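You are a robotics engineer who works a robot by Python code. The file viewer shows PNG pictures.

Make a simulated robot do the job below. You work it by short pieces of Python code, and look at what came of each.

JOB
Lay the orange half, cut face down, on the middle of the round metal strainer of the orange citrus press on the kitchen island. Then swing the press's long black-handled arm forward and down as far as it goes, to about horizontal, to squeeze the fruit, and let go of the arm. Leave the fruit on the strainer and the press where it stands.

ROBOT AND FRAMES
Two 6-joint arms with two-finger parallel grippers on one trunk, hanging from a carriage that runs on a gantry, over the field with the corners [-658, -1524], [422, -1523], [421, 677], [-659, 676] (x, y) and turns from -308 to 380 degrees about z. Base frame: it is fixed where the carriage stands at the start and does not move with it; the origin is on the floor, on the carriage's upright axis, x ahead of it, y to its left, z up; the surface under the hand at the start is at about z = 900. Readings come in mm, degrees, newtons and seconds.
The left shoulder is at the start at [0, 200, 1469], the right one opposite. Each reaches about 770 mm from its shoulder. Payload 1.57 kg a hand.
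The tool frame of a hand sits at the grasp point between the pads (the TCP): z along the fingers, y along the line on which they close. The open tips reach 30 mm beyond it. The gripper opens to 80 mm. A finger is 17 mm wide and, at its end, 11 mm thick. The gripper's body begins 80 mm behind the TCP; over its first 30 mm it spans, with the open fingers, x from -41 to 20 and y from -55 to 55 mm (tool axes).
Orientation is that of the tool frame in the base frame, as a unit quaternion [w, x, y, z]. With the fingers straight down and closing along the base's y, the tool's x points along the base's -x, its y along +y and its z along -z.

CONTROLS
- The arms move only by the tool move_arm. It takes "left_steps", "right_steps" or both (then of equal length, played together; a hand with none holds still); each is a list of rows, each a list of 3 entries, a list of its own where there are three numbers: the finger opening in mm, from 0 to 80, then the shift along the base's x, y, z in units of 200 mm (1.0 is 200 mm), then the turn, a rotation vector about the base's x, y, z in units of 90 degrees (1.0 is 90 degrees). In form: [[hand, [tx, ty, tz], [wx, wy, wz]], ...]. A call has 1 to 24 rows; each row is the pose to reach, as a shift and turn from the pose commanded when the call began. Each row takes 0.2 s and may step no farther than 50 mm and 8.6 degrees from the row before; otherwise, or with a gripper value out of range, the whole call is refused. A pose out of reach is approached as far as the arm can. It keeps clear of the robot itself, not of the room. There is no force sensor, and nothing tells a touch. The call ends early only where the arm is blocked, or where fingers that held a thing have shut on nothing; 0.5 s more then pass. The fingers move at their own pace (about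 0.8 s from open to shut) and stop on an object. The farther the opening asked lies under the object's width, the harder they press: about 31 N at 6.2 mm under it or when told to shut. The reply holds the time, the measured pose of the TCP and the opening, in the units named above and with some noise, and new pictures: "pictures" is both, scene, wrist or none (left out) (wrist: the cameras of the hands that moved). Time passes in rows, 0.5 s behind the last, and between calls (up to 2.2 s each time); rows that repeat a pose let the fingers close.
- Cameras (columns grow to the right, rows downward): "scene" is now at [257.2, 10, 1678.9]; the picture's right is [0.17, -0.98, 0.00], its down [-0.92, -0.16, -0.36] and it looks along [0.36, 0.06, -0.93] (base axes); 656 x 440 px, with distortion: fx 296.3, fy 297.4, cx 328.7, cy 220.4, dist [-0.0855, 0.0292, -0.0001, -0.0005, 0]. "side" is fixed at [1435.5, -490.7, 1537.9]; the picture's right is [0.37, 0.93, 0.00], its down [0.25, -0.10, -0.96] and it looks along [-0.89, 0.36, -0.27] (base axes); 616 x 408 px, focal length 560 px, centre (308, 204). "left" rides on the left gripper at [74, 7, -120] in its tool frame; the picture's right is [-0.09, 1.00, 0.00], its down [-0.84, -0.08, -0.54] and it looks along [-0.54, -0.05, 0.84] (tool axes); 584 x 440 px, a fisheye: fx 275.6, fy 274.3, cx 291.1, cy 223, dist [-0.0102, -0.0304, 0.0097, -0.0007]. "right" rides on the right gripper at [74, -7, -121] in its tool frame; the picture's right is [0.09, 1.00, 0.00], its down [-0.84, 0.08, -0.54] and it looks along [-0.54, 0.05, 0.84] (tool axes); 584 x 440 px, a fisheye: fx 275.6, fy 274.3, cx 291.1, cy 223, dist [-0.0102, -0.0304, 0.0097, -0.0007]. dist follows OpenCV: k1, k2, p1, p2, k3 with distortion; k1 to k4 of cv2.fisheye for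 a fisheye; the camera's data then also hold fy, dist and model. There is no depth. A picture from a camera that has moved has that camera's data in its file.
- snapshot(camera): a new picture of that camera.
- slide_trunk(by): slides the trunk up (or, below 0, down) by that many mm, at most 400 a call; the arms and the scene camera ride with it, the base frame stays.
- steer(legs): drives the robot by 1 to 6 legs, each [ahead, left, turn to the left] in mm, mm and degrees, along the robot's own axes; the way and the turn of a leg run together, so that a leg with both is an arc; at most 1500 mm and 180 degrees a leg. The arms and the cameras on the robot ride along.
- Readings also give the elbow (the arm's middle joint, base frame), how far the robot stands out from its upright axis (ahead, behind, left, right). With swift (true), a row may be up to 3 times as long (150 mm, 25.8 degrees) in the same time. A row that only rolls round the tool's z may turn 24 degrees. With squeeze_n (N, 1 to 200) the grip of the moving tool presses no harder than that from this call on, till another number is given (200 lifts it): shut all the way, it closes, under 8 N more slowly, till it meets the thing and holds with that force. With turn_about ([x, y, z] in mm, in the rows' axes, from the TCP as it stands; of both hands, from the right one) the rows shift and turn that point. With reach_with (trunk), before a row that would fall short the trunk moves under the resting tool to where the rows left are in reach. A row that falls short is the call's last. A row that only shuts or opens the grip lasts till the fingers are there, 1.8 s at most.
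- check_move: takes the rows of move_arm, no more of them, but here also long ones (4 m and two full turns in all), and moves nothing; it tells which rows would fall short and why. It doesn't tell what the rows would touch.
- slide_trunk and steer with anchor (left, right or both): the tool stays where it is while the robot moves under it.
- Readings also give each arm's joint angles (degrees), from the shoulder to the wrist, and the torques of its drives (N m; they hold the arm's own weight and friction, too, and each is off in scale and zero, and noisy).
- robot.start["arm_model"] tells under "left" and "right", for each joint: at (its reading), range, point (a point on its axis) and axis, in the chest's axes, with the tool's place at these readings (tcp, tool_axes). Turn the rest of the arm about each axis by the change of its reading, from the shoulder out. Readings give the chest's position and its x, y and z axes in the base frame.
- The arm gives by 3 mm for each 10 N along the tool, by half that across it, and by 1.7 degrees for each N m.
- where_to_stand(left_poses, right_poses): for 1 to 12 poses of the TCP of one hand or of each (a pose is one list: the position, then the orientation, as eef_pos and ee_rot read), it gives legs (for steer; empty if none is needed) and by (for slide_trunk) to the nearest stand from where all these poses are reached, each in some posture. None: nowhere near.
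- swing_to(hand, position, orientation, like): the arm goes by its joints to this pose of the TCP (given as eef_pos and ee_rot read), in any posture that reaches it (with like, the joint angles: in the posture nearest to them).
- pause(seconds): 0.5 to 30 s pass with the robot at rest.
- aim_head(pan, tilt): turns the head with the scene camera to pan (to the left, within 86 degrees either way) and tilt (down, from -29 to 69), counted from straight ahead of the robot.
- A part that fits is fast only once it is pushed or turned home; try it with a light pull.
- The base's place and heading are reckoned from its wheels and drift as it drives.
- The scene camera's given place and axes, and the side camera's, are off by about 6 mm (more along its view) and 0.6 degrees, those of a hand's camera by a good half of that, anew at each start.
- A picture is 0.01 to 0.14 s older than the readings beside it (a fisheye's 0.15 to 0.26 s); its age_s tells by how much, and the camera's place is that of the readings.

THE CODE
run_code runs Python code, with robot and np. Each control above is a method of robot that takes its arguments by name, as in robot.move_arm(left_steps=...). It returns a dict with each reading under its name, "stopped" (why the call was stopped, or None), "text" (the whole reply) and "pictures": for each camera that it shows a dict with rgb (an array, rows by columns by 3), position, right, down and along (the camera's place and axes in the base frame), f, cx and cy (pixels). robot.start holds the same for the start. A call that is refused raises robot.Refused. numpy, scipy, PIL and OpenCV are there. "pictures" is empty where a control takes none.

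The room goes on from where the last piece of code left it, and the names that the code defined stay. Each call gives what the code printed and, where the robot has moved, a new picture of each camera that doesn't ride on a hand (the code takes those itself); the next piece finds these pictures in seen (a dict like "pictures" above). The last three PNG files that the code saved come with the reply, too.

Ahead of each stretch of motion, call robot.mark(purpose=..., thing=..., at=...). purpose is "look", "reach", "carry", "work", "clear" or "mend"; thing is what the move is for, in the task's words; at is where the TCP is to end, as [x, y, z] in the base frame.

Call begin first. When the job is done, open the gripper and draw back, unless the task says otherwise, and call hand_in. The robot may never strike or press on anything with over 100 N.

Request:
begin()

```text
The code runs in /workdir/runs/start0.
clock: 0.0
left_eef_pos: [519.8, 199.0, 1118.5]
left_ee_rot: [0.481, 0.0, 0.877, -0.001]
left_opening: 79.8
left_joint angles: [0.0, 12.9, 0.0, 99.6, 0.0, -55.0, 0.0]
left_joint torques: [0.31, 8.36, -0.18, 4.56, -0.1, 0.83, 0.02]
left_elbow: [98.6, 199.9, 1178.2]
right_eef_pos: [519.3, -200.2, 1120.0]
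right_ee_rot: [0.481, 0.0, 0.877, -0.001]
right_opening: 80.2
right_joint angles: [0.0, 12.9, 0.0, 99.7, 0.0, -55.0, 0.0]
right_joint torques: [-0.32, 8.67, -0.61, 5.26, 0.06, 0.93, 0.01]
right_elbow: [100.6, -201.4, 1183.9]
trunk travel left (down, up): [-549.0, 87.0]
robot x, y, heading: [1.8, 1.2, -0.1]
stands out: [550.0, 94.0, 263.0, 263.0]
chest position: [-0.2, -0.1, 1468.4]
chest axes: [[1.0, 0.0, 0.0], [0.0, 1.0, 0.0], [0.0, 0.0, 1.0]]
head pan, tilt: [9.9, 68.8]
at 0 s; pictures: scene, side
```

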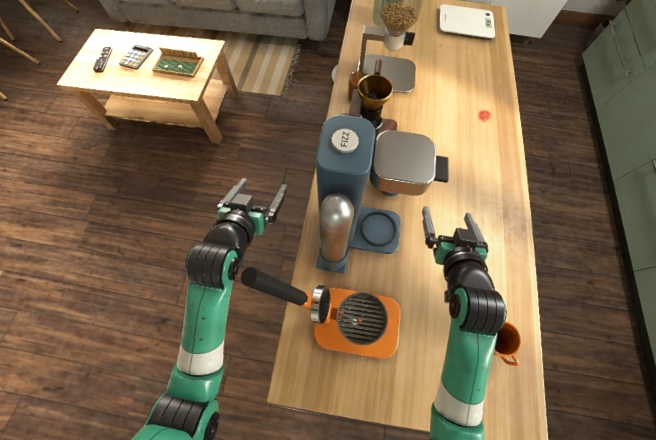

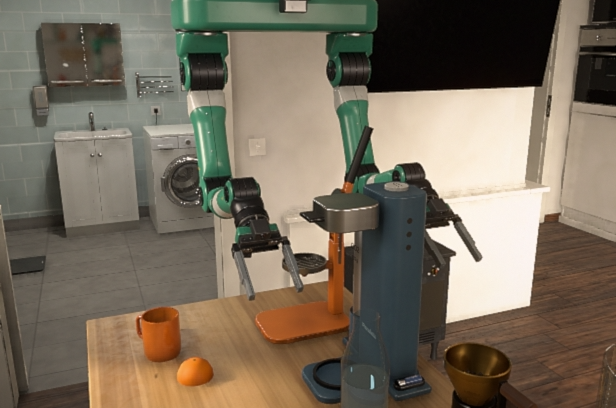

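```python
from PIL import Image
import cv2, json
print(robot.start.keys())
print(json.dumps(robot.start["arm_model"],default=lambda o:np.array(o).tolist()))
P={}
for c in ["scene","side","left","right"]:
    r=robot.snapshot(camera=c)
    P[c]=r["pictures"][c]
    print(c,{k:v for k,v in P[c].items() if k!="rgb"})
def save(p,name,s=2,box=None):
    im=Image.fromarray(p["rgb"])
    if box: im=im.crop(box)
    im=im.resize((int(im.width*s),int(im.height*s)),Image.BICUBIC)
    im.save(name)
save(P["scene"],"a.png",4,(220,160,560,400))
save(P["side"],"b.png",4,(110,110,460,408))
save(P["right"],"c.png",2)
```

```text
dict_keys(['stopped', 'text', 'clock', 'left_eef_pos', 'left_ee_rot', 'left_opening', 'left_joint angles', 'left_joint torques', 'left_elbow', 'right_eef_pos', 'right_ee_rot', 'right_opening', 'right_joint angles', 'right_joint torques', 'right_elbow', 'trunk travel left (down, up)', 'robot x, y, heading', 'stands out', 'chest position', 'chest axes', 'head pan, tilt', 'pictures', 'arm_model'])
{"left": {"at": [0.0, 12.87, 0.0, 99.64, 0.0, -55.0, 0.0], "range": [[-107.0, 107.0], [-66.0, 124.0], [0.0, 0.0], [2.0, 147.0], [-164.0, 164.0], [-55.0, 115.0], [-172.0, 172.0]], "point": [[0.0, 199.6, 95.2], [0.0, 199.6, 0.0], [20.2, 199.6, -88.6], [100.1, 199.6, -287.8], [182.3, 199.6, -289.9], [330.0, 199.6, -228.7], [389.1, 199.6, -266.3]], "axis": [[0.0, 0.0, 1.0], [0.0, -1.0, 0.0], [0.0, 0.0, 0.0], [0.0, -1.0, 0.0], [-0.9238, 0.0, -0.3828], [0.0, -1.0, -0.0001], [-0.8435, -0.0001, 0.5372]], "slides": [false, false, false, false, false, false, false], "tcp": [519.8, 199.6, -349.6], "tool_axes": [[-0.5372, 0.0, -0.8435], [-0.0001, 1.0, 0.0], [0.8435, 0.0001, -0.5372]]}, "right": {"at": [0.0, 12.86, 0.0, 99.74, -0.02, -55.0, 0.02], "range": [[-107.0, 107.0], [-66.0, 124.0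], [0.0, 0.0], [2.0, 147.0], [-164.0, 164.0], [-55.0, 115.0], [-172.0, 172.0]], "point": [[0.0, -199.6, 95.2], [0.0, -199.6, 0.0], [20.2, -199.6, -88.6], [100.0, -199.6, -287.8], [182.3, -199.6, -289.8], [329.9, -199.6, -228.4], [389.0, -199.6, -265.9]], "axis": [[0.0, 0.0, -1.0], [0.0, -1.0, 0.0], [0.0, 0.0, 0.0], [0.0, -1.0, 0.0], [0.9232, 0.0, 0.3843], [-0.0001, -1.0, 0.0003], [0.8443, -0.0002, -0.5358]], "slides": [false, false, false, false, false, false, false], "tcp": [519.9, -199.6, -348.9], "tool_axes": [[-0.5358, 0.0002, -0.8443], [0.0003, 1.0, 0.0], [0.8443, -0.0002, -0.5358]]}}
scene {'position': array([ 257.2,   10. , 1678.9]), 'right': array([ 0.1723, -0.985 ,  0.    ]), 'down': array([-0.9181, -0.1606, -0.3624]), 'along': array([ 0.3569,  0.0624, -0.932 ]), 'f': 296.3, 'cx': 328.7, 'cy': 220.4, 'fy': 297.4, 'dist': array([-0.0855,  0.0292, -0.0001, -0.0005,  0.    ]), 'model': 'radial', 'age_s': 0.025}
side {'position': array([1435.5, -490.7, 1537.9]), 'right': array([0.3733, 0.9277, 0.    ]), 'down': array([ 0.2509, -0.1009, -0.9627]), 'along': array([-0.8931,  0.3594, -0.2704]), 'f': 560.5, 'cx': 308.0, 'cy': 204.0, 'age_s': 0.029}
left {'position': array([ 377.9,  207.7, 1122.5]), 'right': array([0.0482, 0.9958, 0.0784]), 'down': array([-0.008 , -0.0781,  0.9969]), 'along': array([ 0.9988, -0.0487,  0.0041]), 'f': 275.6, 'cx': 291.1, 'cy': 223.0, 'fy': 274.3, 'dist': array([-0.0102, -0.0304,  0.0097, -0.0007]), 'model': 'fisheye', 'age_s': 0.188}
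right {'position': array([ 379. , -206.1, 1122.2]), 'right': array([-0.0497,  0.9958, -0.0772]), 'down': array([-0.0101,  0.0768,  0.997 ]), 'along': array([0.9988, 0.0502, 0.0063]), 'f': 275.6, 'cx': 291.1, 'cy': 223.0, 'fy': 274.3, 'dist': array([-0.0102, -0.0304,  0.0097, -0.0007]), 'model': 'fisheye', 'age_s': 0.235}
at 0 s; pictures: a.png, b.png, c.png
```

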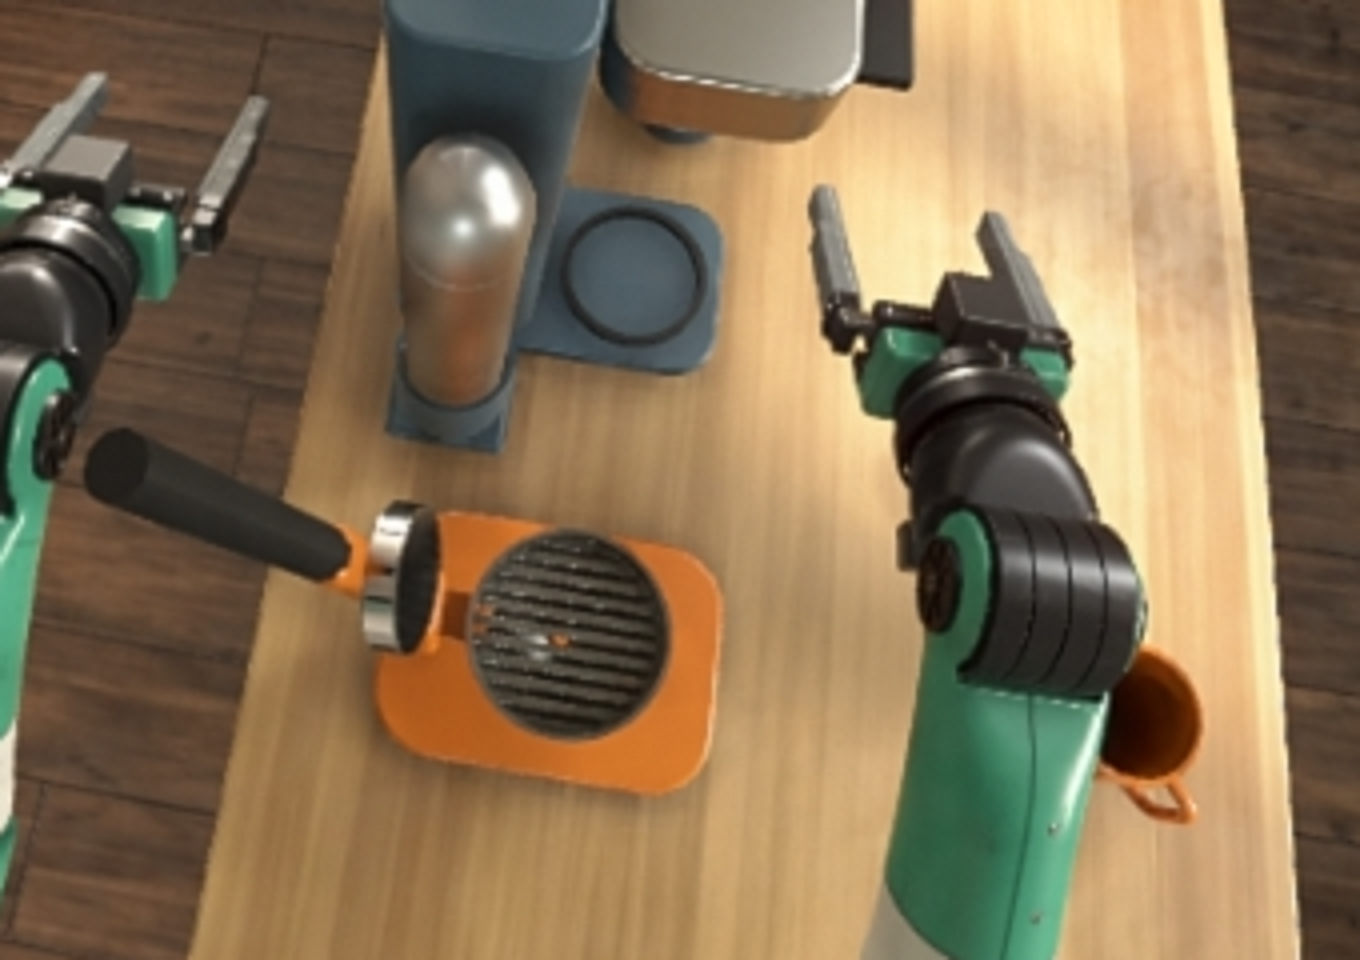

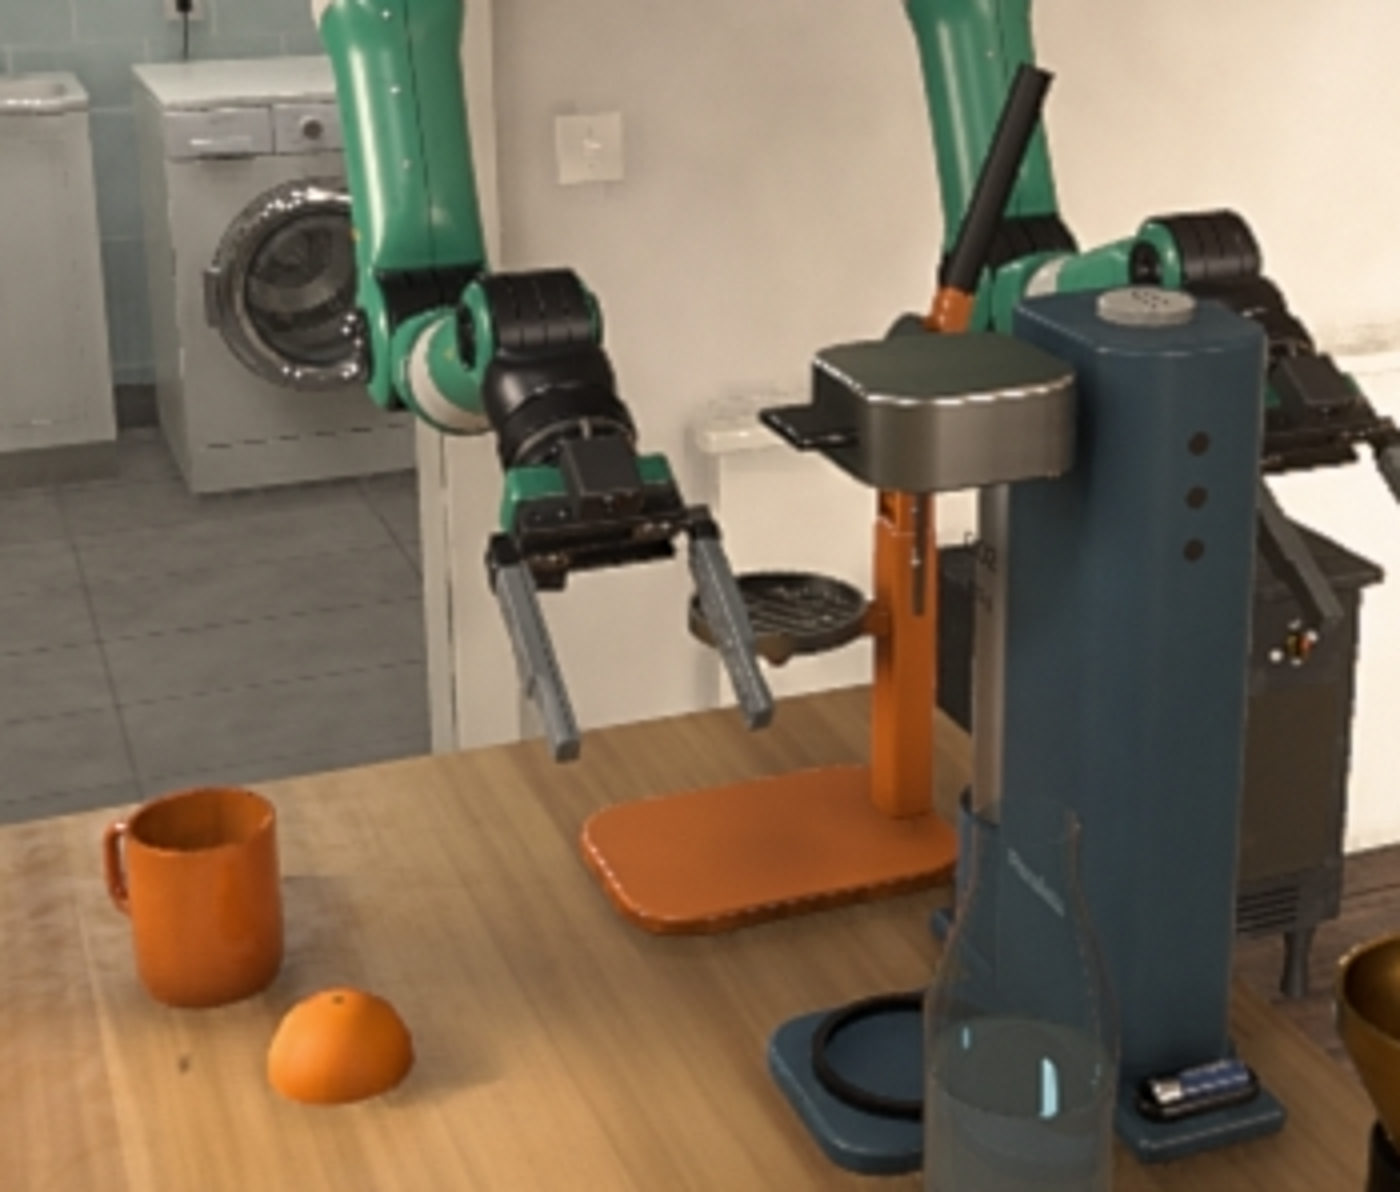

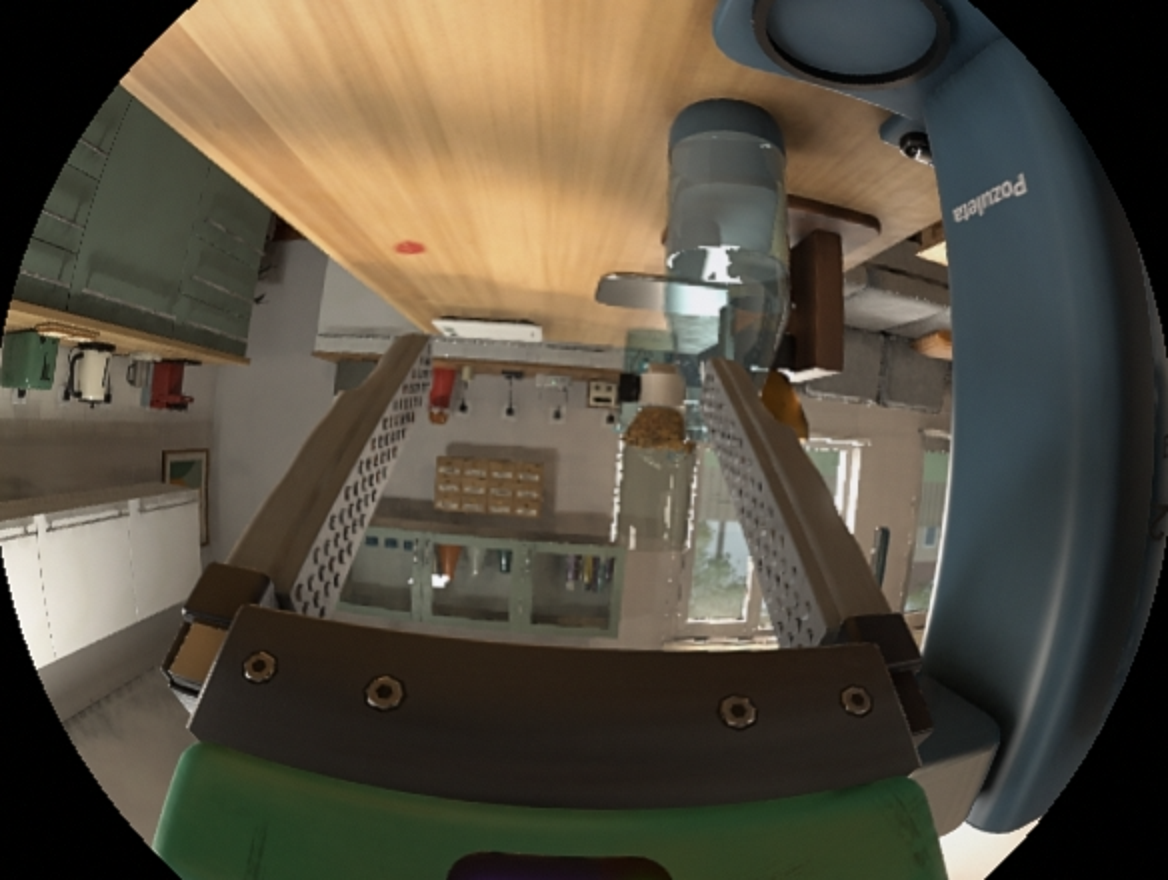

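```python
from scipy.spatial.transform import Rotation as Rot
def Kof(p): return np.array([[p["f"],0,p["cx"]],[0,p.get("fy",p["f"]),p["cy"]],[0,0,1.]])
def Rof(p): return np.array([p["right"],p["down"],p["along"]],float)
def ray(p,u,v):
    pt=np.array([[[u,v]]],float); K=Kof(p)
    m=p.get("model")
    if m=="fisheye": n=cv2.fisheye.undistortPoints(pt,K,np.array(p["dist"],float))[0,0]
    elif m=="radial": n=cv2.undistortPointsIter(pt,K,np.array(p["dist"],float),None,None,(3,100,1e-9))[0,0]
    else: n=np.array([(u-K[0,2])/K[0,0],(v-K[1,2])/K[1,1]])
    d=Rof(p).T@np.array([n[0],n[1],1]); return np.array(p["position"],float),d/np.linalg.norm(d)
def proj(p,X):
    X=np.atleast_2d(np.array(X,float)); c=(X-p["position"])@Rof(p).T; K=Kof(p); m=p.get("model")
    if m=="fisheye":
        r=np.hypot(c[:,0],c[:,1]); th=np.arctan2(r,c[:,2]); k=p["dist"]
        td=th*(1+k[0]*th**2+k[1]*th**4+k[2]*th**6+k[3]*th**8); s=td/np.maximum(r,1e-9)
        return np.c_[K[0,0]*c[:,0]*s+K[0,2],K[1,1]*c[:,1]*s+K[1,2]]
    d=np.array(p["dist"],float) if m=="radial" else np.zeros(5)
    return cv2.projectPoints(c,np.zeros(3),np.zeros(3),K,d)[0][:,0]
def onz(p,u,v,z):
    o,d=ray(p,u,v); return o+d*(z-o[2])/d[2]
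def tri(*obs):
    A=np.zeros((3,3));b=np.zeros(3);rs=[ray(*o) for o in obs]
    for o,d in rs:
        M=np.eye(3)-np.outer(d,d);A+=M;b+=M@o
    X=np.linalg.solve(A,b)
    return X.round(1),[round(float(np.linalg.norm(np.cross(X-o,d))),1) for o,d in rs]
S,D=P["scene"],P["side"]
sa=lambda x,y:(S,220+(x+.5)/4-.5,160+(y+.5)/4-.5)
sb=lambda x,y:(D,110+(x+.5)/4-.5,110+(y+.5)/4-.5)
print("strainer",tri(sa(569,634),sb(782,606)))
print("handle tip",tri(sa(117,465),sb(1037,70)))
print("handle low",tri(sa(335,555),sb(960,288)))
print("mug",tri(sa(1143,714),sb(202,820)))
print("R tips",tri(sa(823,190),sb(760,715)),tri(sa(990,217),sb(566,748)))
print("soda ring",tri(sa(634,275),sb(915,1050)))
print("button",tri((S,345,139),sb(1146,300)))
for z in (900,):
    print("orange",onz(*sb(268,1070),z),onz(*sb(413,1055),z),onz(*sb(335,1104),z))
    print("mug",onz(*sb(207,1005),z))
for pt in [(450,512),(700,550),(722,600),(712,750),(660,794),(430,757),(376,690)]:
    print(onz(*sa(*pt),912).round())
for pt in [(585,825),(640,915),(700,922),(950,870),(850,767),(620,803)]:
    print(onz(*sb(*pt),912).round())
save(P["scene"],"a.png",8,(235,255,410,370))
save(P["side"],"b.png",7,(270,115,400,300))
save(P["left"],"c.png",2)
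```

```text
strainer (array([ 301.2,  -46.3, 1058.1]), [4.5, 4.5])
handle tip (array([ 303. ,  109.8, 1360.1]), [4.4, 4.4])
handle low (array([ 302.9,   61.2, 1237.6]), [6.8, 6.8])
mug (array([ 312.3, -379.6,  990.2]), [2.1, 2.1])
R tips (array([ 541.7, -148.5, 1106.9]), [0.7, 0.7]) (array([ 541.8, -240.4, 1106.2]), [0.6, 0.6])
soda ring (array([550.3, -73.2, 918. ]), [3.3, 3.3])
button (array([ 551. ,   38.2, 1288.1]), [4.4, 4.4])
orange [ 420.82321427 -366.22008584  900.        ] [ 434.70947952 -295.83988829  900.        ] [ 462.64830928 -340.64913258  900.        ]
mug [ 347.76641578 -386.15306997  900.        ]
[371.  21. 912.]
[ 374. -140.  912.]
[ 346. -157.  912.]
[ 256. -160.  912.]
[ 227. -131.  912.]
[224.   8. 912.]
[256.  47. 912.]
[ 248. -148.  912.]
[ 363. -151.  912.]
[ 383. -123.  912.]
[381.  31. 912.]
[234.  32. 912.]
[ 228. -120.  912.]
at 0 s; pictures: a.png, b.png, c.png
```

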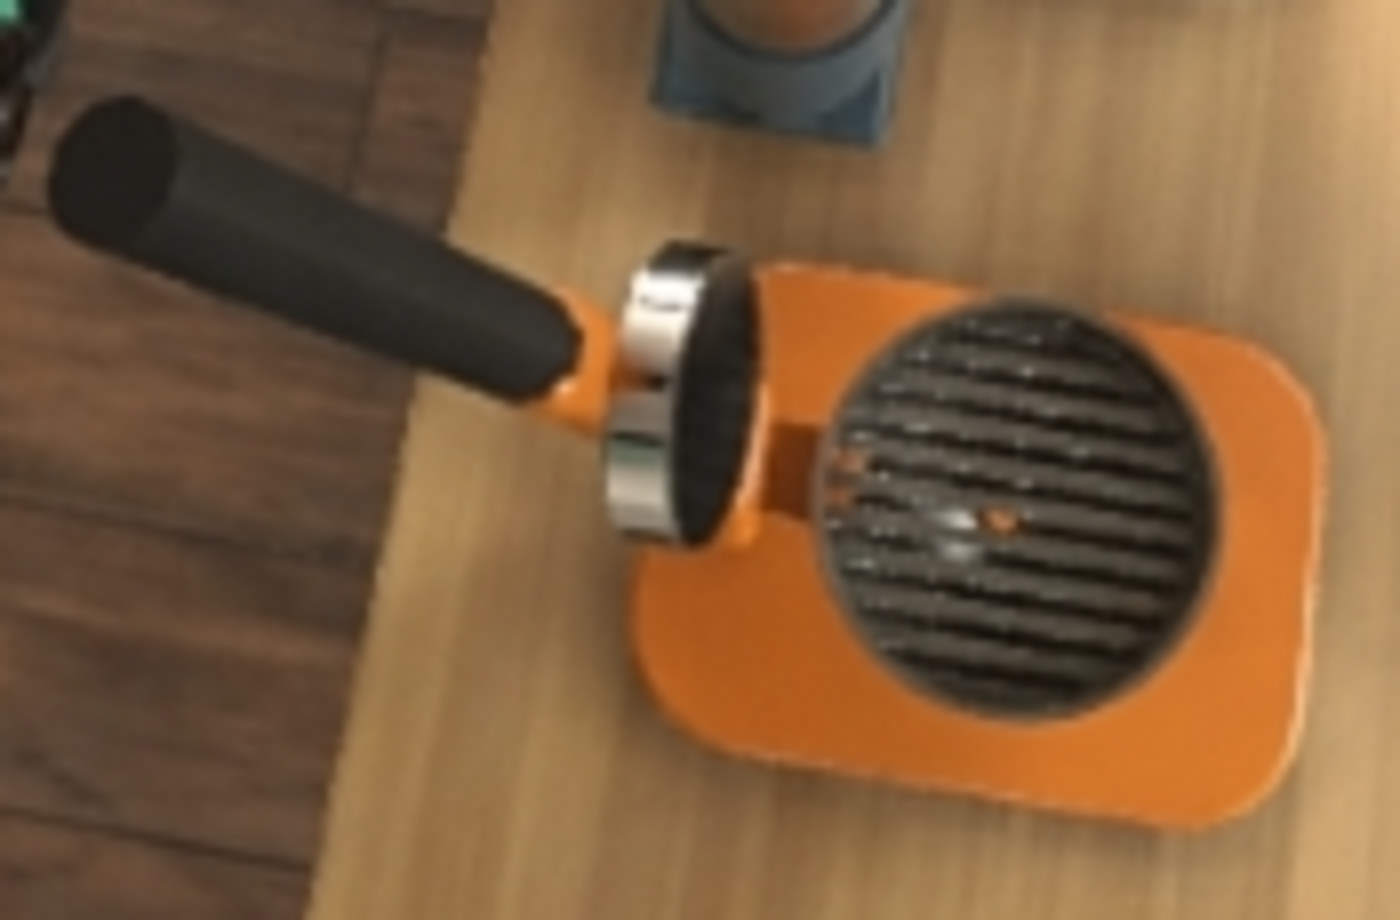

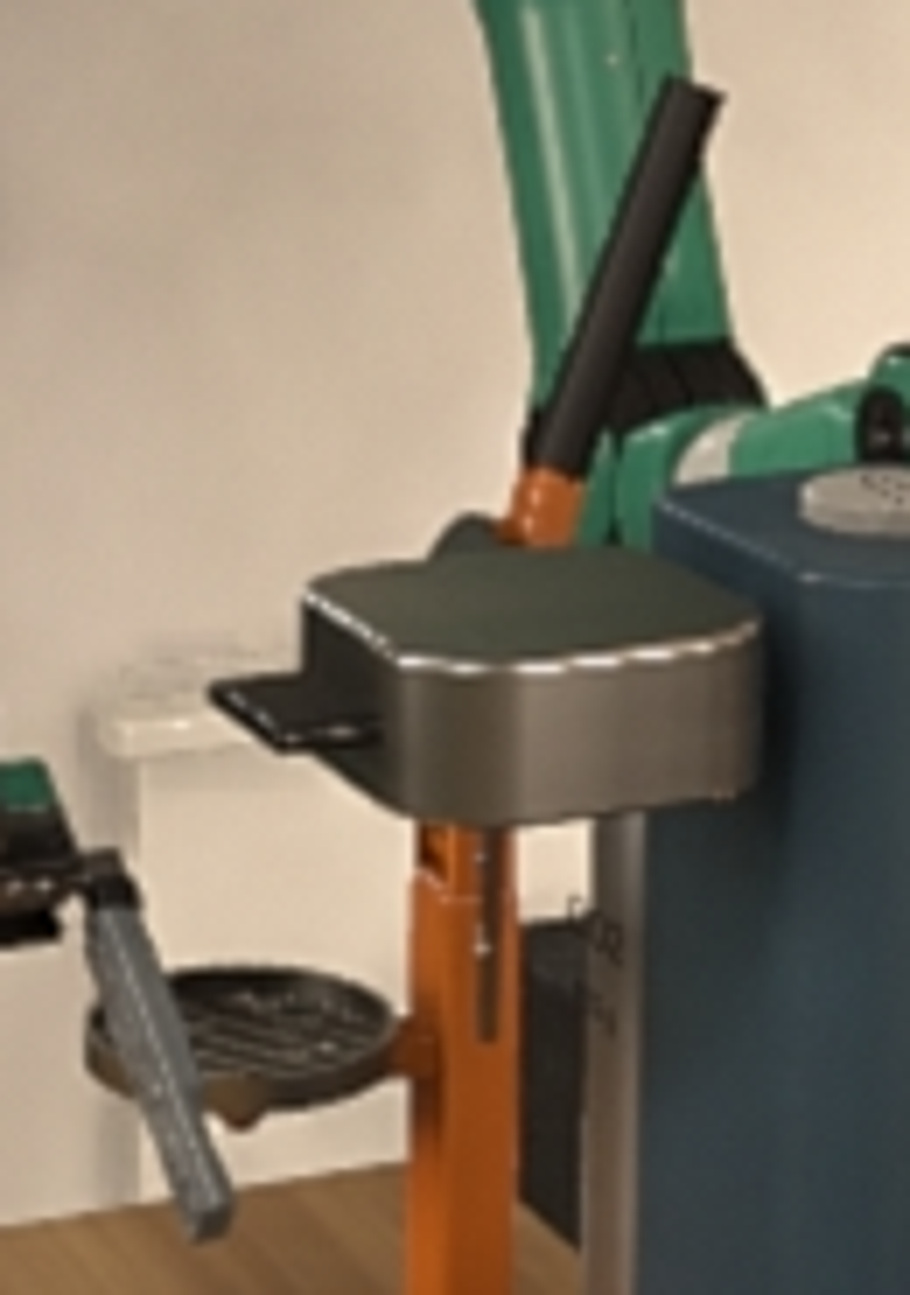

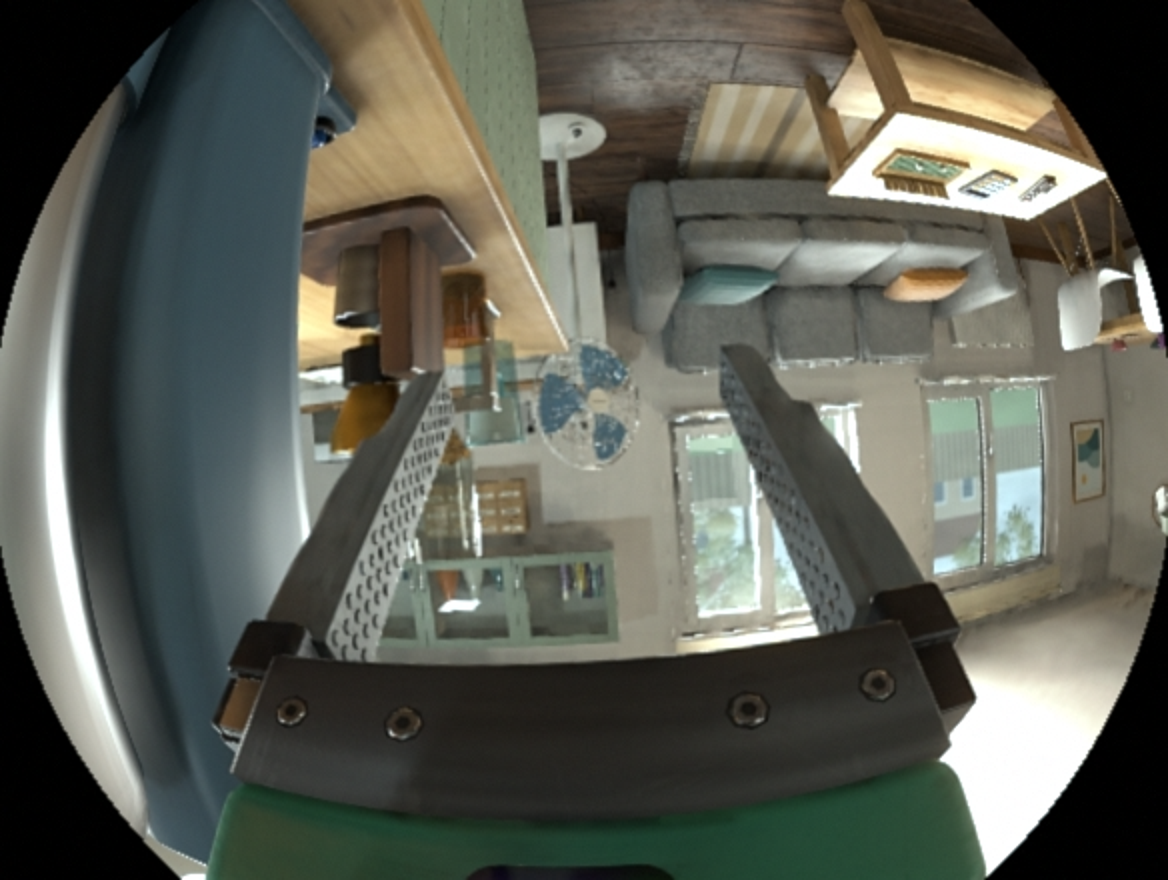

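```python
from scipy.optimize import least_squares
AM=robot.start["arm_model"]
IDX=[0,1,3,4,5,6]
def rodr(a,t):
    K=np.array([[0,-a[2],a[1]],[a[2],0,-a[0]],[-a[1],a[0],0]]); return np.eye(3)+np.sin(t)*K+(1-np.cos(t))*K@K
MM={h:dict(at=np.array(AM[h]["at"]),pt=np.array(AM[h]["point"]),ax=np.array([np.array(a)/max(np.linalg.norm(a),1e-9) for a in AM[h]["axis"]]),tcp=np.array(AM[h]["tcp"]),R=Rot.from_matrix(np.array(AM[h]["tool_axes"]).T).as_matrix(),rng=np.array(AM[h]["range"])[IDX]) for h in AM}
def fk(q,h="right",full=False):
    m=MM[h];R=np.eye(3);t=np.zeros(3);pts=[];axs=[]
    for k,i in enumerate(IDX):
        pts.append(R@m["pt"][i]+t);axs.append(R@m["ax"][i])
        Ri=rodr(m["ax"][i],np.radians(q[k]-m["at"][i]))
        t=t+R@(m["pt"][i]-Ri@m["pt"][i]);R=R@Ri
    p=R@m["tcp"]+t;Rt=R@m["R"]
    return (p,Rt,np.array(pts),np.array(axs)) if full else (p,Rt)
def ik(p,R,q0,h="right",n=60):
    q=np.array(q0,float)
    for it in range(n):
        pp,RR,pts,axs=fk(q,h,True)
        e=np.r_[(p-pp)/200,Rot.from_matrix(R@RR.T).as_rotvec()]
        if np.linalg.norm(e)<1e-4:break
        J=np.r_[np.cross(axs,pp-pts).T/200,axs.T]
        dq=np.linalg.solve(J.T@J+1e-4*np.eye(6),J.T@e)
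        dq*=min(1,0.3/np.abs(dq).max()); q+=np.degrees(dq)
    return q,np.linalg.norm(e)*200
def Ryp(yaw,pitch,roll=0):
    # pitch: below horizontal
    return (Rot.from_euler("z",yaw,degrees=True)*Rot.from_euler("y",90+pitch,degrees=True)*Rot.from_euler("z",roll,degrees=True)).as_matrix()
q0=np.array(robot.start["right_joint angles"])[IDX]
print(fk(q0),Ryp(0,32.5))
# fruit height
o,d=ray(*sb(338,998)); s=(428-o[0])/d[0]; print("top",o+s*d)
for nm,pt in dict(coltopL=(878,520),coltopM=(895,533),coltopR=(934,530),colbotL=(872,800),colbotM=(888,816),colbotR=(932,812)).items():
    o,d=ray(*sb(*pt)); X=288 if nm.endswith("L") else 316; print(nm,(o+d*(X-o[0])/d[0]).round())
H=np.array([302,22,1125.])
def lever(th,r,a,b,H=H):
    t=np.radians(th); rad=np.array([0,-np.cos(t),np.sin(t)]); tan=np.array([0,-np.sin(t),-np.cos(t)]); X=np.array([1.,0,0])
    a,b=np.radians([a,b])
    f=X*np.cos(b)+tan*np.sin(b); z=f*np.cos(a)-rad*np.sin(a); x=-rad*np.cos(a)-f*np.sin(a); y=np.cross(z,x)
    return H+r*rad,np.c_[x,y,z]
np.set_printoptions(suppress=True,precision=1,linewidth=160)
for ch in ([0,0,1469],[0,0,1550],[-100,0,1550],[-200,0,1520],[-150,100,1540]):
    ch=np.array(ch,float);print("chest",ch)
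    for pit in (40,50,60):
        print(" fruit",pit,*ik(np.array([420,-328,927])-ch,Ryp(-35,pit),q0)," str",*ik(np.array([293,-49,1083])-ch,Ryp(20,pit),q0))
```

```text
(array([ 520.1008878 , -199.53564569, -348.83011547]), array([[-5.35820356e-01, -3.31629188e-05,  8.44332011e-01],
       [ 3.15263893e-05,  9.99999998e-01,  5.92840247e-05],
       [-8.44332011e-01,  5.83843268e-05, -5.35820353e-01]])) [[-0.53729961  0.          0.84339145]
 [ 0.          1.          0.        ]
 [-0.84339145  0.         -0.53729961]]
top [ 428.         -330.53442703  936.60671361]
coltopL [ 288.   25. 1097.]
coltopM [ 316.   23. 1098.]
coltopR [ 316.   49. 1097.]
colbotL [288.  23. 915.]
colbotM [316.  21. 918.]
colbotR [316.  51. 915.]
chest [   0.    0. 1469.]
 fruit 40 [  6.    6.   67.3 -41.3 -34.2  55.5] 0.001592646147807736  str [-35.  -19.8 131.3 -12.8 -63.   15.6] 0.0006348726233895935
 fruit 50 [  8.6   8.9  70.7 -23.8 -45.2  38.1] 1.589062885251798e-05  str [-32.8 -12.6 132.7  -8.3 -81.   11.1] 7.53376122429881e-05
 fruit 60 [ 11.   13.7  69.5 -14.1 -56.2  29. ] 0.011619130679041181  str [-30.9  -4.5 131.1  -5.5 -97.    8.8] 0.0001094976947133513
chest [   0.    0. 1550.]
 fruit 40 [   6.4   24.8   13.1 -114.3  -20.3  135.1] 17.41946510208411  str [-35.  -20.7 112.2 -16.6 -43.7  21.9] 0.0008501236952391902
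 fruit 50 [  8.6  24.5  21.8 -59.  -18.4  78.5] 4.763518850319784  str [-32.8 -15.9 115.4  -9.4 -60.5  14.5] 2.534562444499551e-05
 fruit 60 [ 11.1  33.3  10.6 -36.3 -19.7  55.7] 1.602781601478457  str [-30.9  -9.5 115.4  -5.6 -76.4  10.8] 6.6497185104687816e-06
chest [-100.    0. 1550.]
 fruit 40 [  5.6  32.4  15.1 -77.8 -10.2  96.9] 79.41665977466792  str [-21.6  -4.1  97.9  -1.8 -43.8   2.3] 7.081201878445858e-05
 fruit 50 [  6.3  39.3   5.9 -20.  -10.9  40.7] 93.47551077532287  str [-21.5   1.   98.9  -1.1 -59.9   1.7] 2.2407617201447053e-05
 fruit 60 [  8.6  31.4  30.9  -9.5 -34.8  28.6] 71.83139059884161  str [-21.3   7.4  96.5  -0.7 -73.9   1.3] 0.00016353713624380116
chest [-200.    0. 1520.]
 fruit 40 [  3.1  33.9  28.9  -0.7 -16.3  18.2] 153.86594998870905  str [-15.5  14.1  82.4   4.8 -46.7  -6.2] 0.009243849137908341
 fruit 50 [  5.   37.6  28.1  -8.1 -29.5  26.6] 128.29203433423822  str [-15.8  19.8  80.5   3.1 -60.4  -4.7] 0.01278454991538977
 fruit 60 [  6.9  39.   30.9  -8.1 -41.2  27.1] 122.30926063034158  str [-16.1  26.7  74.6   2.  -71.4  -4. ] 0.0003338836246829628
chest [-150.  100. 1540.]
 fruit 40 [ 17.   30.3  31.2  -2.9 -16.   14.6] 122.52234499094227  str [  1.7   2.   93.5  21.8 -49.7 -28.9] 1.538020342643876e-05
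 fruit 50 [ 17.8  34.   29.5  -3.  -24.4  13.6] 112.99346476767678  str [ -0.2   7.   94.   14.1 -63.4 -21.8] 5.520455224383269e-06
 fruit 60 [ 18.9  36.3  30.9  -4.3 -36.8  15.3] 113.63910728686967  str [ -2.   13.1  91.1   9.2 -75.6 -18. ] 1.5194381705835776e-05
at 0 s; pictures: none, as the robot has not moved
```

```python
import itertools,time
def wrist_err(q,h="right"):
    r=MM[h]["rng"];return min((q-r[:,0]).min(),(r[:,1]-q).min())
H=np.array([302,36,1122.])
res=[];t0=time.time()
for cx,cy,cz,a,b in itertools.product((0,-120,-200,-280),(0,80,160),(1470,1550),(0,15,30),(-15,0,15,30)):
    ch=np.array([cx,cy,cz],float);q=np.array([-30,10,100,0,-40,0.]);Q=[];ok=True
    for th in np.linspace(106,-3,10):
        p,R=lever(th,200,a,b,H);q,e=ik(p-ch,R,q,n=25)
        if e>1 or wrist_err(q)<0: ok=False;break
        Q.append(q)
    if ok:
        Q=np.array(Q);res.append((min(min(wrist_err(q) for q in Q),np.abs(Q[:,4]).min()-10,Q[:,2].min()-35),cx,cy,cz,a,b,Q))
res.sort(key=lambda r:-r[0]);print(time.time()-t0,len(res))
for r in res[:25]: print(np.round(r[0],1),r[1:6],r[6][0],r[6][5],r[6][-1])
print([ (round(r[0],1),r[1:6]) for r in res if r[2]==0][:15])
```

```text
0.8281772136688232 16
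10.7 (-120, 160, 1550, 0, 0) [-33.6  -4.6 119.5 -57.6 -40.9  33.9] [ 18.2 -11.8 114.2  56.9 -21.9 -10.3] [ 32.2   0.9  62.1 125.7 -41.  -40.6]
8.7 (-280, 160, 1470, 0, 0) [-20.1  26.5  96.6 -33.8 -38.1  11.8] [ 10.3  20.   94.6  23.5 -26.6  23.3] [ 19.2  26.1  46.8 130.3 -25.5 -40.2]
7.9 (-200, 160, 1470, 0, 0) [-25.3  14.3 116.8 -35.6 -47.1  10. ] [ 13.2   6.1 114.8  24.5 -33.3  23.7] [ 24.1   7.9  74.8 105.9 -25.2 -14.4]
6.9 (-280, 160, 1470, 0, 15) [-27.1  30.7  85.  -68.6 -45.3  41.8] [  3.6  23.2  99.9 -10.2 -44.1  52.2] [ 19.2  23.5  65.9  53.1 -24.4  37.3]
6.6 (-200, 160, 1550, 0, 15) [-33.3  13.9  92.4 -80.7 -48.4  56.2] [  4.7   4.  107.5 -11.3 -32.5  54.2] [ 24.1  11.3  64.6  84.9 -24.1   1.9]
5.0 (-200, 160, 1470, 0, -15) [-14.7  14.2 121.7  -0.3 -50.  -15.2] [ 20.5   7.3 102.9  76.8 -31.6 -24.8] [ 23.   15.5  48.3 149.7 -46.5 -59. ]
2.9 (-280, 80, 1470, 0, 15) [-36.2  39.4  68.7 -80.5 -51.4  54.6] [ -8.9  23.9  98.8 -26.9 -47.   66.3] [  7.4  19.3  72.6  25.3 -18.7  66.9]
0.6 (-120, 160, 1470, 0, 0) [-33.6   2.8 132.9 -42.8 -54.4  12.3] [ 18.2  -7.9 130.6  31.3 -37.   18.7] [ 32.2  -6.   91.   97.9 -32.6  -6.3]
0.3 (-200, 160, 1550, 0, 0) [-25.3   8.2 104.3 -50.9 -33.4  29.8] [ 13.2   2.7  99.2  48.7 -17.6  -2.8] [ 24.1  19.3  35.3 142.3 -42.  -57.2]
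-0.3 (-200, 80, 1470, 0, 0) [-37.3  21.1 105.9 -51.6 -50.5  22.8] [ -3.2   4.9 116.4  -6.1 -31.4  49.7] [  9.    3.2  80.8 123.5 -10.9 -30.9]
-3.1 (-280, 80, 1550, 0, 15) [-36.2  39.2  49.6 -96.3 -50.9  79.4] [ -8.9  19.7  85.5 -38.4 -32.2  81.1] [  7.4  26.6  39.8 136.6 -11.5 -46.2]
-3.2 (-280, 80, 1470, 0, 0) [-30.5  32.6  85.5 -51.4 -40.6  27.6] [ -2.5  19.   96.2  -5.7 -25.3  49.8] [  7.   20.8  55.7 152.1 -15.2 -59.9]
-4.6 (-120, 80, 1550, 0, 0) [-46.9   5.  108.5 -69.6 -51.2  43.2] [ -4.4 -13.7 115.8 -20.3 -12.9  64.4] [ 12.6  -5.2  69.  153.1 -28.9 -63.1]
-5.2 (-200, 80, 1550, 0, 0) [-37.3  15.9  93.5 -66.5 -41.3  43.9] [ -3.2   1.3 100.7 -14.8 -12.5  59. ] [  9.   12.   47.1 162.8 -32.  -72.3]
-8.5 (-200, 0, 1470, 0, -15) [-39.5  26.  101.9 -34.7 -48.   11.3] [-10.7   4.7 106.2   0.6 -10.5  43. ] [-7.8  9.9 56.7 13.2 39.3 80.6]
-18.5 (-280, 160, 1550, 0, 15) [-27.1  28.1  69.9 -87.1 -41.5  67.1] [  3.6  19.   86.6 -15.7 -27.   58.9] [ 19.2  38.2  16.5 133.4 -27.1 -49. ]
[(np.float64(-8.5), (-200, 0, 1470, 0, -15))]
at 0 s; pictures: none, as the robot has not moved
```

```python
res2=[]
for cx,cy,cz,a,b,roll in itertools.product((0,),(0,),(1470,1510,1550),(-10,0,15,30),(-40,-30,-15,0,15),(0,180)):
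  for seed in ([-60,10,110,90,60,-90+roll],[-60,10,110,-40,-40,30]):
    ch=np.array([cx,cy,cz],float);q=np.array(seed,float);Q=[];ok=True
    for th in np.linspace(106,-3,23):
        p,R=lever(th,200,a,b,H);R=R@Rot.from_euler("z",roll,degrees=True).as_matrix();q,e=ik(p-ch,R,q,n=40)
        if e>1 or wrist_err(q)<0: ok=False;break
        Q.append(q)
    if ok:
        Q=np.array(Q);res2.append((min(min(wrist_err(q) for q in Q),np.abs(Q[:,4]).min()-10,Q[:,2].min()-35),cz,a,b,roll,Q))
res2.sort(key=lambda r:-r[0])
for r in res2[:20]: print(np.round(r[0],1),r[1:5],r[5][0],r[5][11],r[5][-1],np.abs(np.diff(r[5],axis=0)).max().round(1))
```

```text
28.5 (1550, -10, 0, 0) [ -74.     4.1  100.3   85.    69.5 -118.2] [-59.3 -21.5 117.6  84.2  65.  -54.3] [-43.  -21.5  82.8  70.5  57.8  37.2] 8.5
26.4 (1550, -10, 15, 0) [ -75.3   14.7   82.3   76.7   85.4 -112. ] [-64.  -12.7 119.6  93.6  82.6 -70.3] [-39.3 -26.4 101.4  97.1  47.    6.8] 8.2
20.9 (1550, -10, -15, 0) [ -68.6   -4.7  114.2   98.5   52.  -126. ] [-45.8 -26.5 112.   60.4  45.3 -26.1] [-41.5 -11.   55.9  52.6  76.   60.4] 10.7
19.5 (1510, -10, 0, 0) [ -74.     5.6  108.3   88.6   69.  -128.3] [-59.3 -21.1 127.   88.9  64.4 -65.1] [-43.  -25.7  96.4  76.6  55.1  26.2] 8.5
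18.1 (1550, 0, 0, 0) [ -75.2    7.2  105.7   95.9   76.3 -129.6] [-55.3 -25.8 127.7  98.1  56.1 -65.9] [-25.  -25.2  84.1  42.   39.1  58.1] 13.4
17.6 (1510, -10, 15, 0) [ -75.3   15.2   91.3   77.6   83.3 -121.3] [-64.  -10.8 127.9  94.9  83.4 -80.5] [-39.3 -28.8 112.8 105.1  48.8  -5.1] 7.5
17.6 (1510, -10, -15, 0) [ -68.6   -2.5  121.9  105.8   54.1 -138.2] [-45.8 -27.6 122.3  69.3  41.4 -38.3] [-41.5 -18.   75.3  55.7  68.8  49.9] 11.3
16.2 (1550, 0, -15, 0) [ -70.2   -1.2  119.9  112.    62.7 -140.9] [-37.7 -31.2 121.7  70.4  27.2 -35.1] [-24.7 -14.3  57.2  27.1  66.1  74.4] 18.2
11.2 (1470, -10, 0, 0) [ -74.     8.3  115.2   92.2   69.1 -138.5] [-59.3 -19.2 135.6  93.9  64.7 -76.7] [-43.  -28.6 108.4  83.   53.5  15.3] 8.5
9.7 (1550, 0, 15, 0) [ -76.3   17.1   87.7   85.9   89.6 -120.3] [-61.6 -15.8 129.8 105.5  79.  -79.4] [-21.2 -30.2 102.9  86.2  19.7  12.7] 15.6
9.7 (1510, 0, 0, 0) [ -75.2    9.7  112.5   98.    77.5 -139.1] [-55.3 -24.5 136.7 104.7  58.2 -77.9] [-25.  -29.6  97.7  51.3  32.8  46.6] 13.8
9.4 (1470, -10, -15, 0) [ -68.6    1.1  128.6  112.5   57.4 -150. ] [-45.8 -27.4 131.9  80.6  38.8 -53. ] [-41.5 -22.8  90.1  59.5  63.4  40.6] 11.9
9.4 (1470, -10, 15, 0) [ -75.3   16.9   98.6   78.8   81.5 -130.2] [-64.   -7.3 135.3  96.   84.4 -91.4] [-39.3 -30.1 123.3 112.3  51.7 -16.4] 7.1
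8.4 (1470, -10, 15, 180) [-75.3  16.9  98.6  78.8  81.5  49.8] [-64.   -7.3 135.3  96.   84.4  88.6] [-39.2 -30.1 123.3 112.4  51.7 163.6] 7.1
8.3 (1510, 0, -15, 0) [ -70.2    2.3  126.6  116.4   66.9 -151.1] [-37.7 -31.6 131.6  89.3  25.5 -56.2] [-24.7 -21.5  76.4  30.3  55.6  67.8] 20.7
8.2 (1510, 0, 15, 0) [ -76.3   18.6   95.3   86.    89.  -129.3] [-61.6 -12.6 137.7 107.2  82.1 -90. ] [-21.2 -32.9 114.4 109.8  21.  -12.4] 10.5
4.6 (1510, 0, 15, 180) [-76.3  18.6  95.2  86.   89.   50.7] [-61.6 -12.6 137.7 107.2  82.1  89.9] [-21.1 -33.  114.4 109.8  20.9 167.4] 10.5
1.7 (1470, 0, 0, 0) [ -75.2   13.4  118.2  100.    79.  -148.6] [-55.3 -21.3 145.  111.1  61.7 -90.6] [-25.  -32.9 109.7  64.   28.   31.9] 14.1
1.6 (1510, -10, -30, 0) [ -57.6   -8.   131.5  136.8   40.  -159. ] [-23.9 -27.9 114.4  10.4  30.3  25.3] [-36.2  -3.9  43.4  41.7  90.6  70.2] 36.5
0.5 (1470, 0, 15, 0) [ -76.3   21.2  101.4   86.2   88.4 -138. ] [ -61.6   -7.5  144.6  108.5   85.8 -101.6] [-21.2 -34.6 124.9 128.1  25.3 -32.3] 7.0
at 0 s; pictures: none, as the robot has not moved
```

```python
from scipy.spatial.transform import Slerp
def q2R(q): return Rot.from_quat([q[1],q[2],q[3],q[0]]).as_matrix()
def R2q(R):
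    q=Rot.from_matrix(R).as_quat(); return [float(q[3]),*map(float,q[:3])]
CMD=dict(p=np.array([519.7,-199.8,1119.7]),R=q2R(robot.start["right_ee_rot"]))
def rows_of(poses):
    return [[float(g),((np.array(p)-CMD["p"])/200).tolist(),(Rot.from_matrix(R@CMD["R"].T).as_rotvec()/(np.pi/2)).tolist()] for p,R,g in poses]
def ease(n): 
    t=np.arange(1,n+1)/n; return t*t*(3-2*t)
def bez(pts,s):
    pts=[np.array(p,float) for p in pts]
    while len(pts)>1: pts=[a*(1-s)+b*s for a,b in zip(pts,pts[1:])]
    return pts[0]
def path(ctrl,R1,g,n):
    sl=Slerp([0,1],Rot.from_matrix([CMD["R"],R1]))
    return [(bez([CMD["p"]]+list(ctrl),s),sl(s).as_matrix(),g) for s in ease(n)]
def show(r):
    for k in ["stopped","clock","right_eef_pos","right_ee_rot","right_opening","right_joint angles","right_joint torques","chest position"]: print(k,np.array(r[k]).tolist())
def run(poses,**kw):
    r=robot.move_arm(right_steps=rows_of(poses),**kw)
    CMD["p"],CMD["R"]=np.array(poses[-1][0],float),poses[-1][1]
    show(r); print("cmd",CMD["p"],"rot err",np.degrees(Rot.from_matrix(q2R(r["right_ee_rot"])@CMD["R"].T).as_rotvec()))
    if r["stopped"]: print(r["text"])
    return r
Rg=Ryp(-48,40)
hd=np.array([np.cos(np.radians(-48)),np.sin(np.radians(-48)),0])
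F=np.array([428,-331,900.])
pre=F-hd*28+[0,0,95]
ps=path([[440,-290,1090],pre],Rg,80,11)
c=robot.check_move(right_steps=rows_of(ps));print(c["text"])
```

```text
right hand would fall short: row 4, 5, 6, 7, 8, 9, 10, 11 (row 4: joint 5 at its end (1 is at the shoulder); short by 17.0 mm and 4.0 degrees; another posture of the arm reaches the last pose; with reach_with the robot looks for a place from which the rows are in reach)
at 0 s; pictures: scene, side
```

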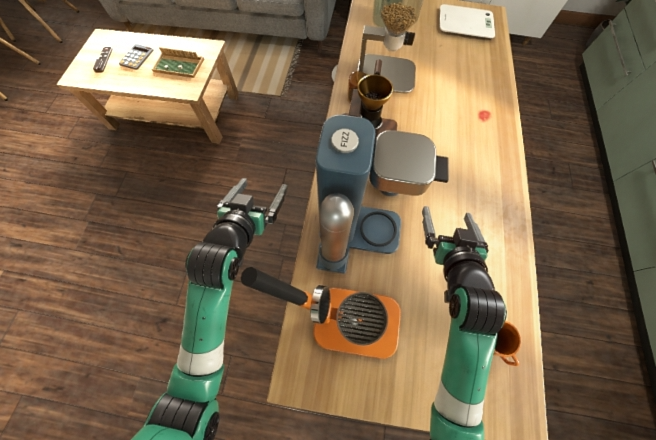

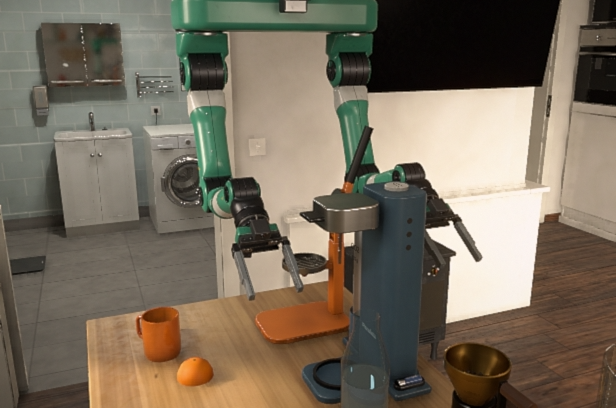

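```python
def sim(ps,q,ch):
    for p,R,g in ps:
        q,e=ik(np.array(p)-ch,R,q); _,_,pts,_=fk(q,full=True); print(np.round(p),q,round(e,1),"elbow",(pts[2]+ch).round(),"wrist",(pts[4]+ch).round())
    return q
ch=np.array([0,0,1468.5])
hd=np.array([np.cos(np.radians(-45)),np.sin(np.radians(-45)),0])
pre=F-hd*25+[0,0,85]
ps=path([[460,-290,1040],pre],Ryp(-45,35),80,11)
q=sim(ps,q0,ch)
sim([(F-hd*12+[0,0,28],Ryp(-45,40),80),(F-hd*12+[0,0,28],Ryp(-45,42),80)],q,ch)
c=robot.check_move(right_steps=rows_of(ps));print(c["text"])
```

```text
[ 517. -204. 1116.] [  0.1  12.2  99.9  -1.1 -54.7   1.1] 0.0 elbow [  97. -200. 1180.] wrist [ 327. -200. 1237.]
[ 509. -215. 1106.] [  0.4  10.6  99.8  -3.7 -53.2   4.2] 0.0 elbow [  89. -200. 1177.] wrist [ 320. -202. 1228.]
[ 498. -231. 1091.] [  0.7   8.4  99.4  -8.1 -51.3   9.2] 0.0 elbow [  77. -201. 1174.] wrist [ 311. -204. 1214.]
[ 485. -248. 1074.] [  0.9   6.2  98.3 -14.  -49.2  16.4] 0.0 elbow [  66. -201. 1171.] wrist [ 302. -204. 1197.]
[ 470. -265. 1055.] [  0.7   4.3  96.5 -21.1 -47.7  25.4] 0.0 elbow [  56. -200. 1169.] wrist [ 293. -203. 1180.]
[ 455. -281. 1037.] [  0.2   3.   93.9 -28.8 -47.3  35.5] 0.0 elbow [  49. -200. 1168.] wrist [ 286. -200. 1163.]
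[ 441. -293. 1020.] [ -0.6   2.3  90.9 -36.1 -48.1  45.6] 0.0 elbow [  46. -199. 1167.] wrist [ 282. -196. 1147.]
[ 429. -303. 1006.] [ -1.6   2.2  87.7 -42.  -49.7  54.5] 0.0 elbow [  45. -198. 1167.] wrist [ 280. -192. 1133.]
[ 419. -309.  995.] [ -2.5   2.5  84.9 -46.2 -51.6  61.5] 0.0 elbow [  47. -198. 1167.] wrist [ 280. -187. 1123.]
[ 413. -312.  988.] [ -3.1   2.8  82.8 -48.6 -53.1  65.9] 0.0 elbow [  48. -197. 1168.] wrist [ 280. -184. 1116.]
[ 410. -313.  985.] [ -3.4   3.   82.  -49.5 -53.7  67.5] 0.0 elbow [  49. -197. 1168.] wrist [ 280. -183. 1114.]
[ 420. -323.  928.] [  0.2   9.6  62.8 -50.3 -44.6  73.2] 0.0 elbow [  84. -200. 1176.] wrist [ 298. -201. 1073.]
[ 420. -323.  928.] [  0.9   9.8  64.1 -46.3 -45.7  69.1] 0.0 elbow [  85. -201. 1176.] wrist [ 301. -204. 1079.]
every row is in reach
at 0 s; pictures: scene, side
```

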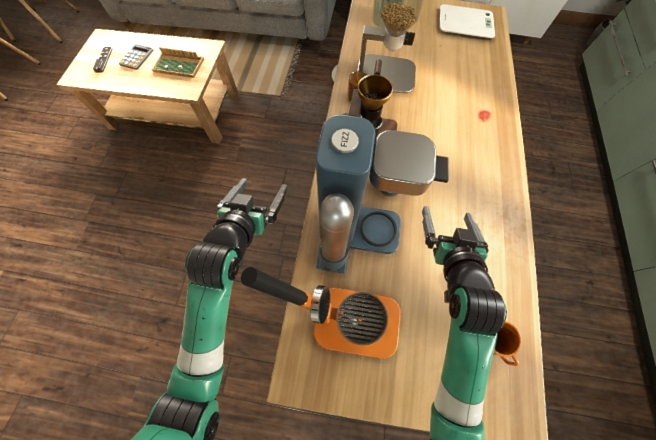

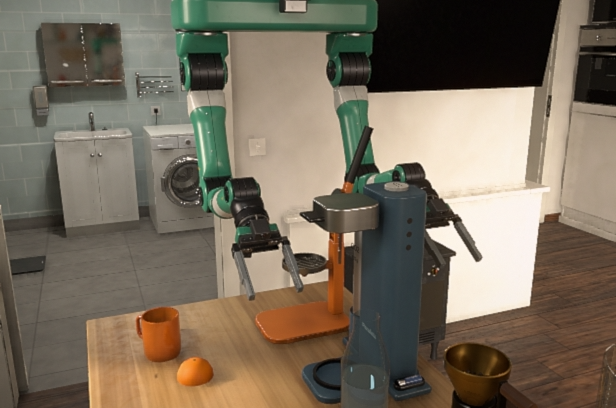

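```python
robot.mark(purpose="reach",thing="orange half",at=[420,-323,928])
r=run(ps,pictures="wrist")
W1=robot.snapshot(camera="right")["pictures"]["right"]
S1=robot.snapshot(camera="scene")["pictures"]["scene"]
D1=robot.snapshot(camera="side")["pictures"]["side"]
r1=r
save(W1,"c.png",2.5); save(S1,"a.png",6,(380,220,560,400)); save(D1,"b.png",6,(110,230,340,408))
```

```text
stopped None
clock 2.8
right_eef_pos [409.2, -313.6, 986.6]
right_ee_rot [0.429, 0.34, 0.818, -0.176]
right_opening 80.2
right_joint angles [-3.3, 2.8, 0.0, 82.2, -49.7, -53.4, 67.8]
right_joint torques [-0.4, 5.92, -0.66, 4.56, -0.57, 0.26, -0.03]
chest position [-0.2, -0.1, 1468.4]
cmd [ 410.3 -313.3  985. ] rot err [-0.  -0.3 -0. ]
at 3 s; pictures: scene, side, c.png, a.png, b.png
```

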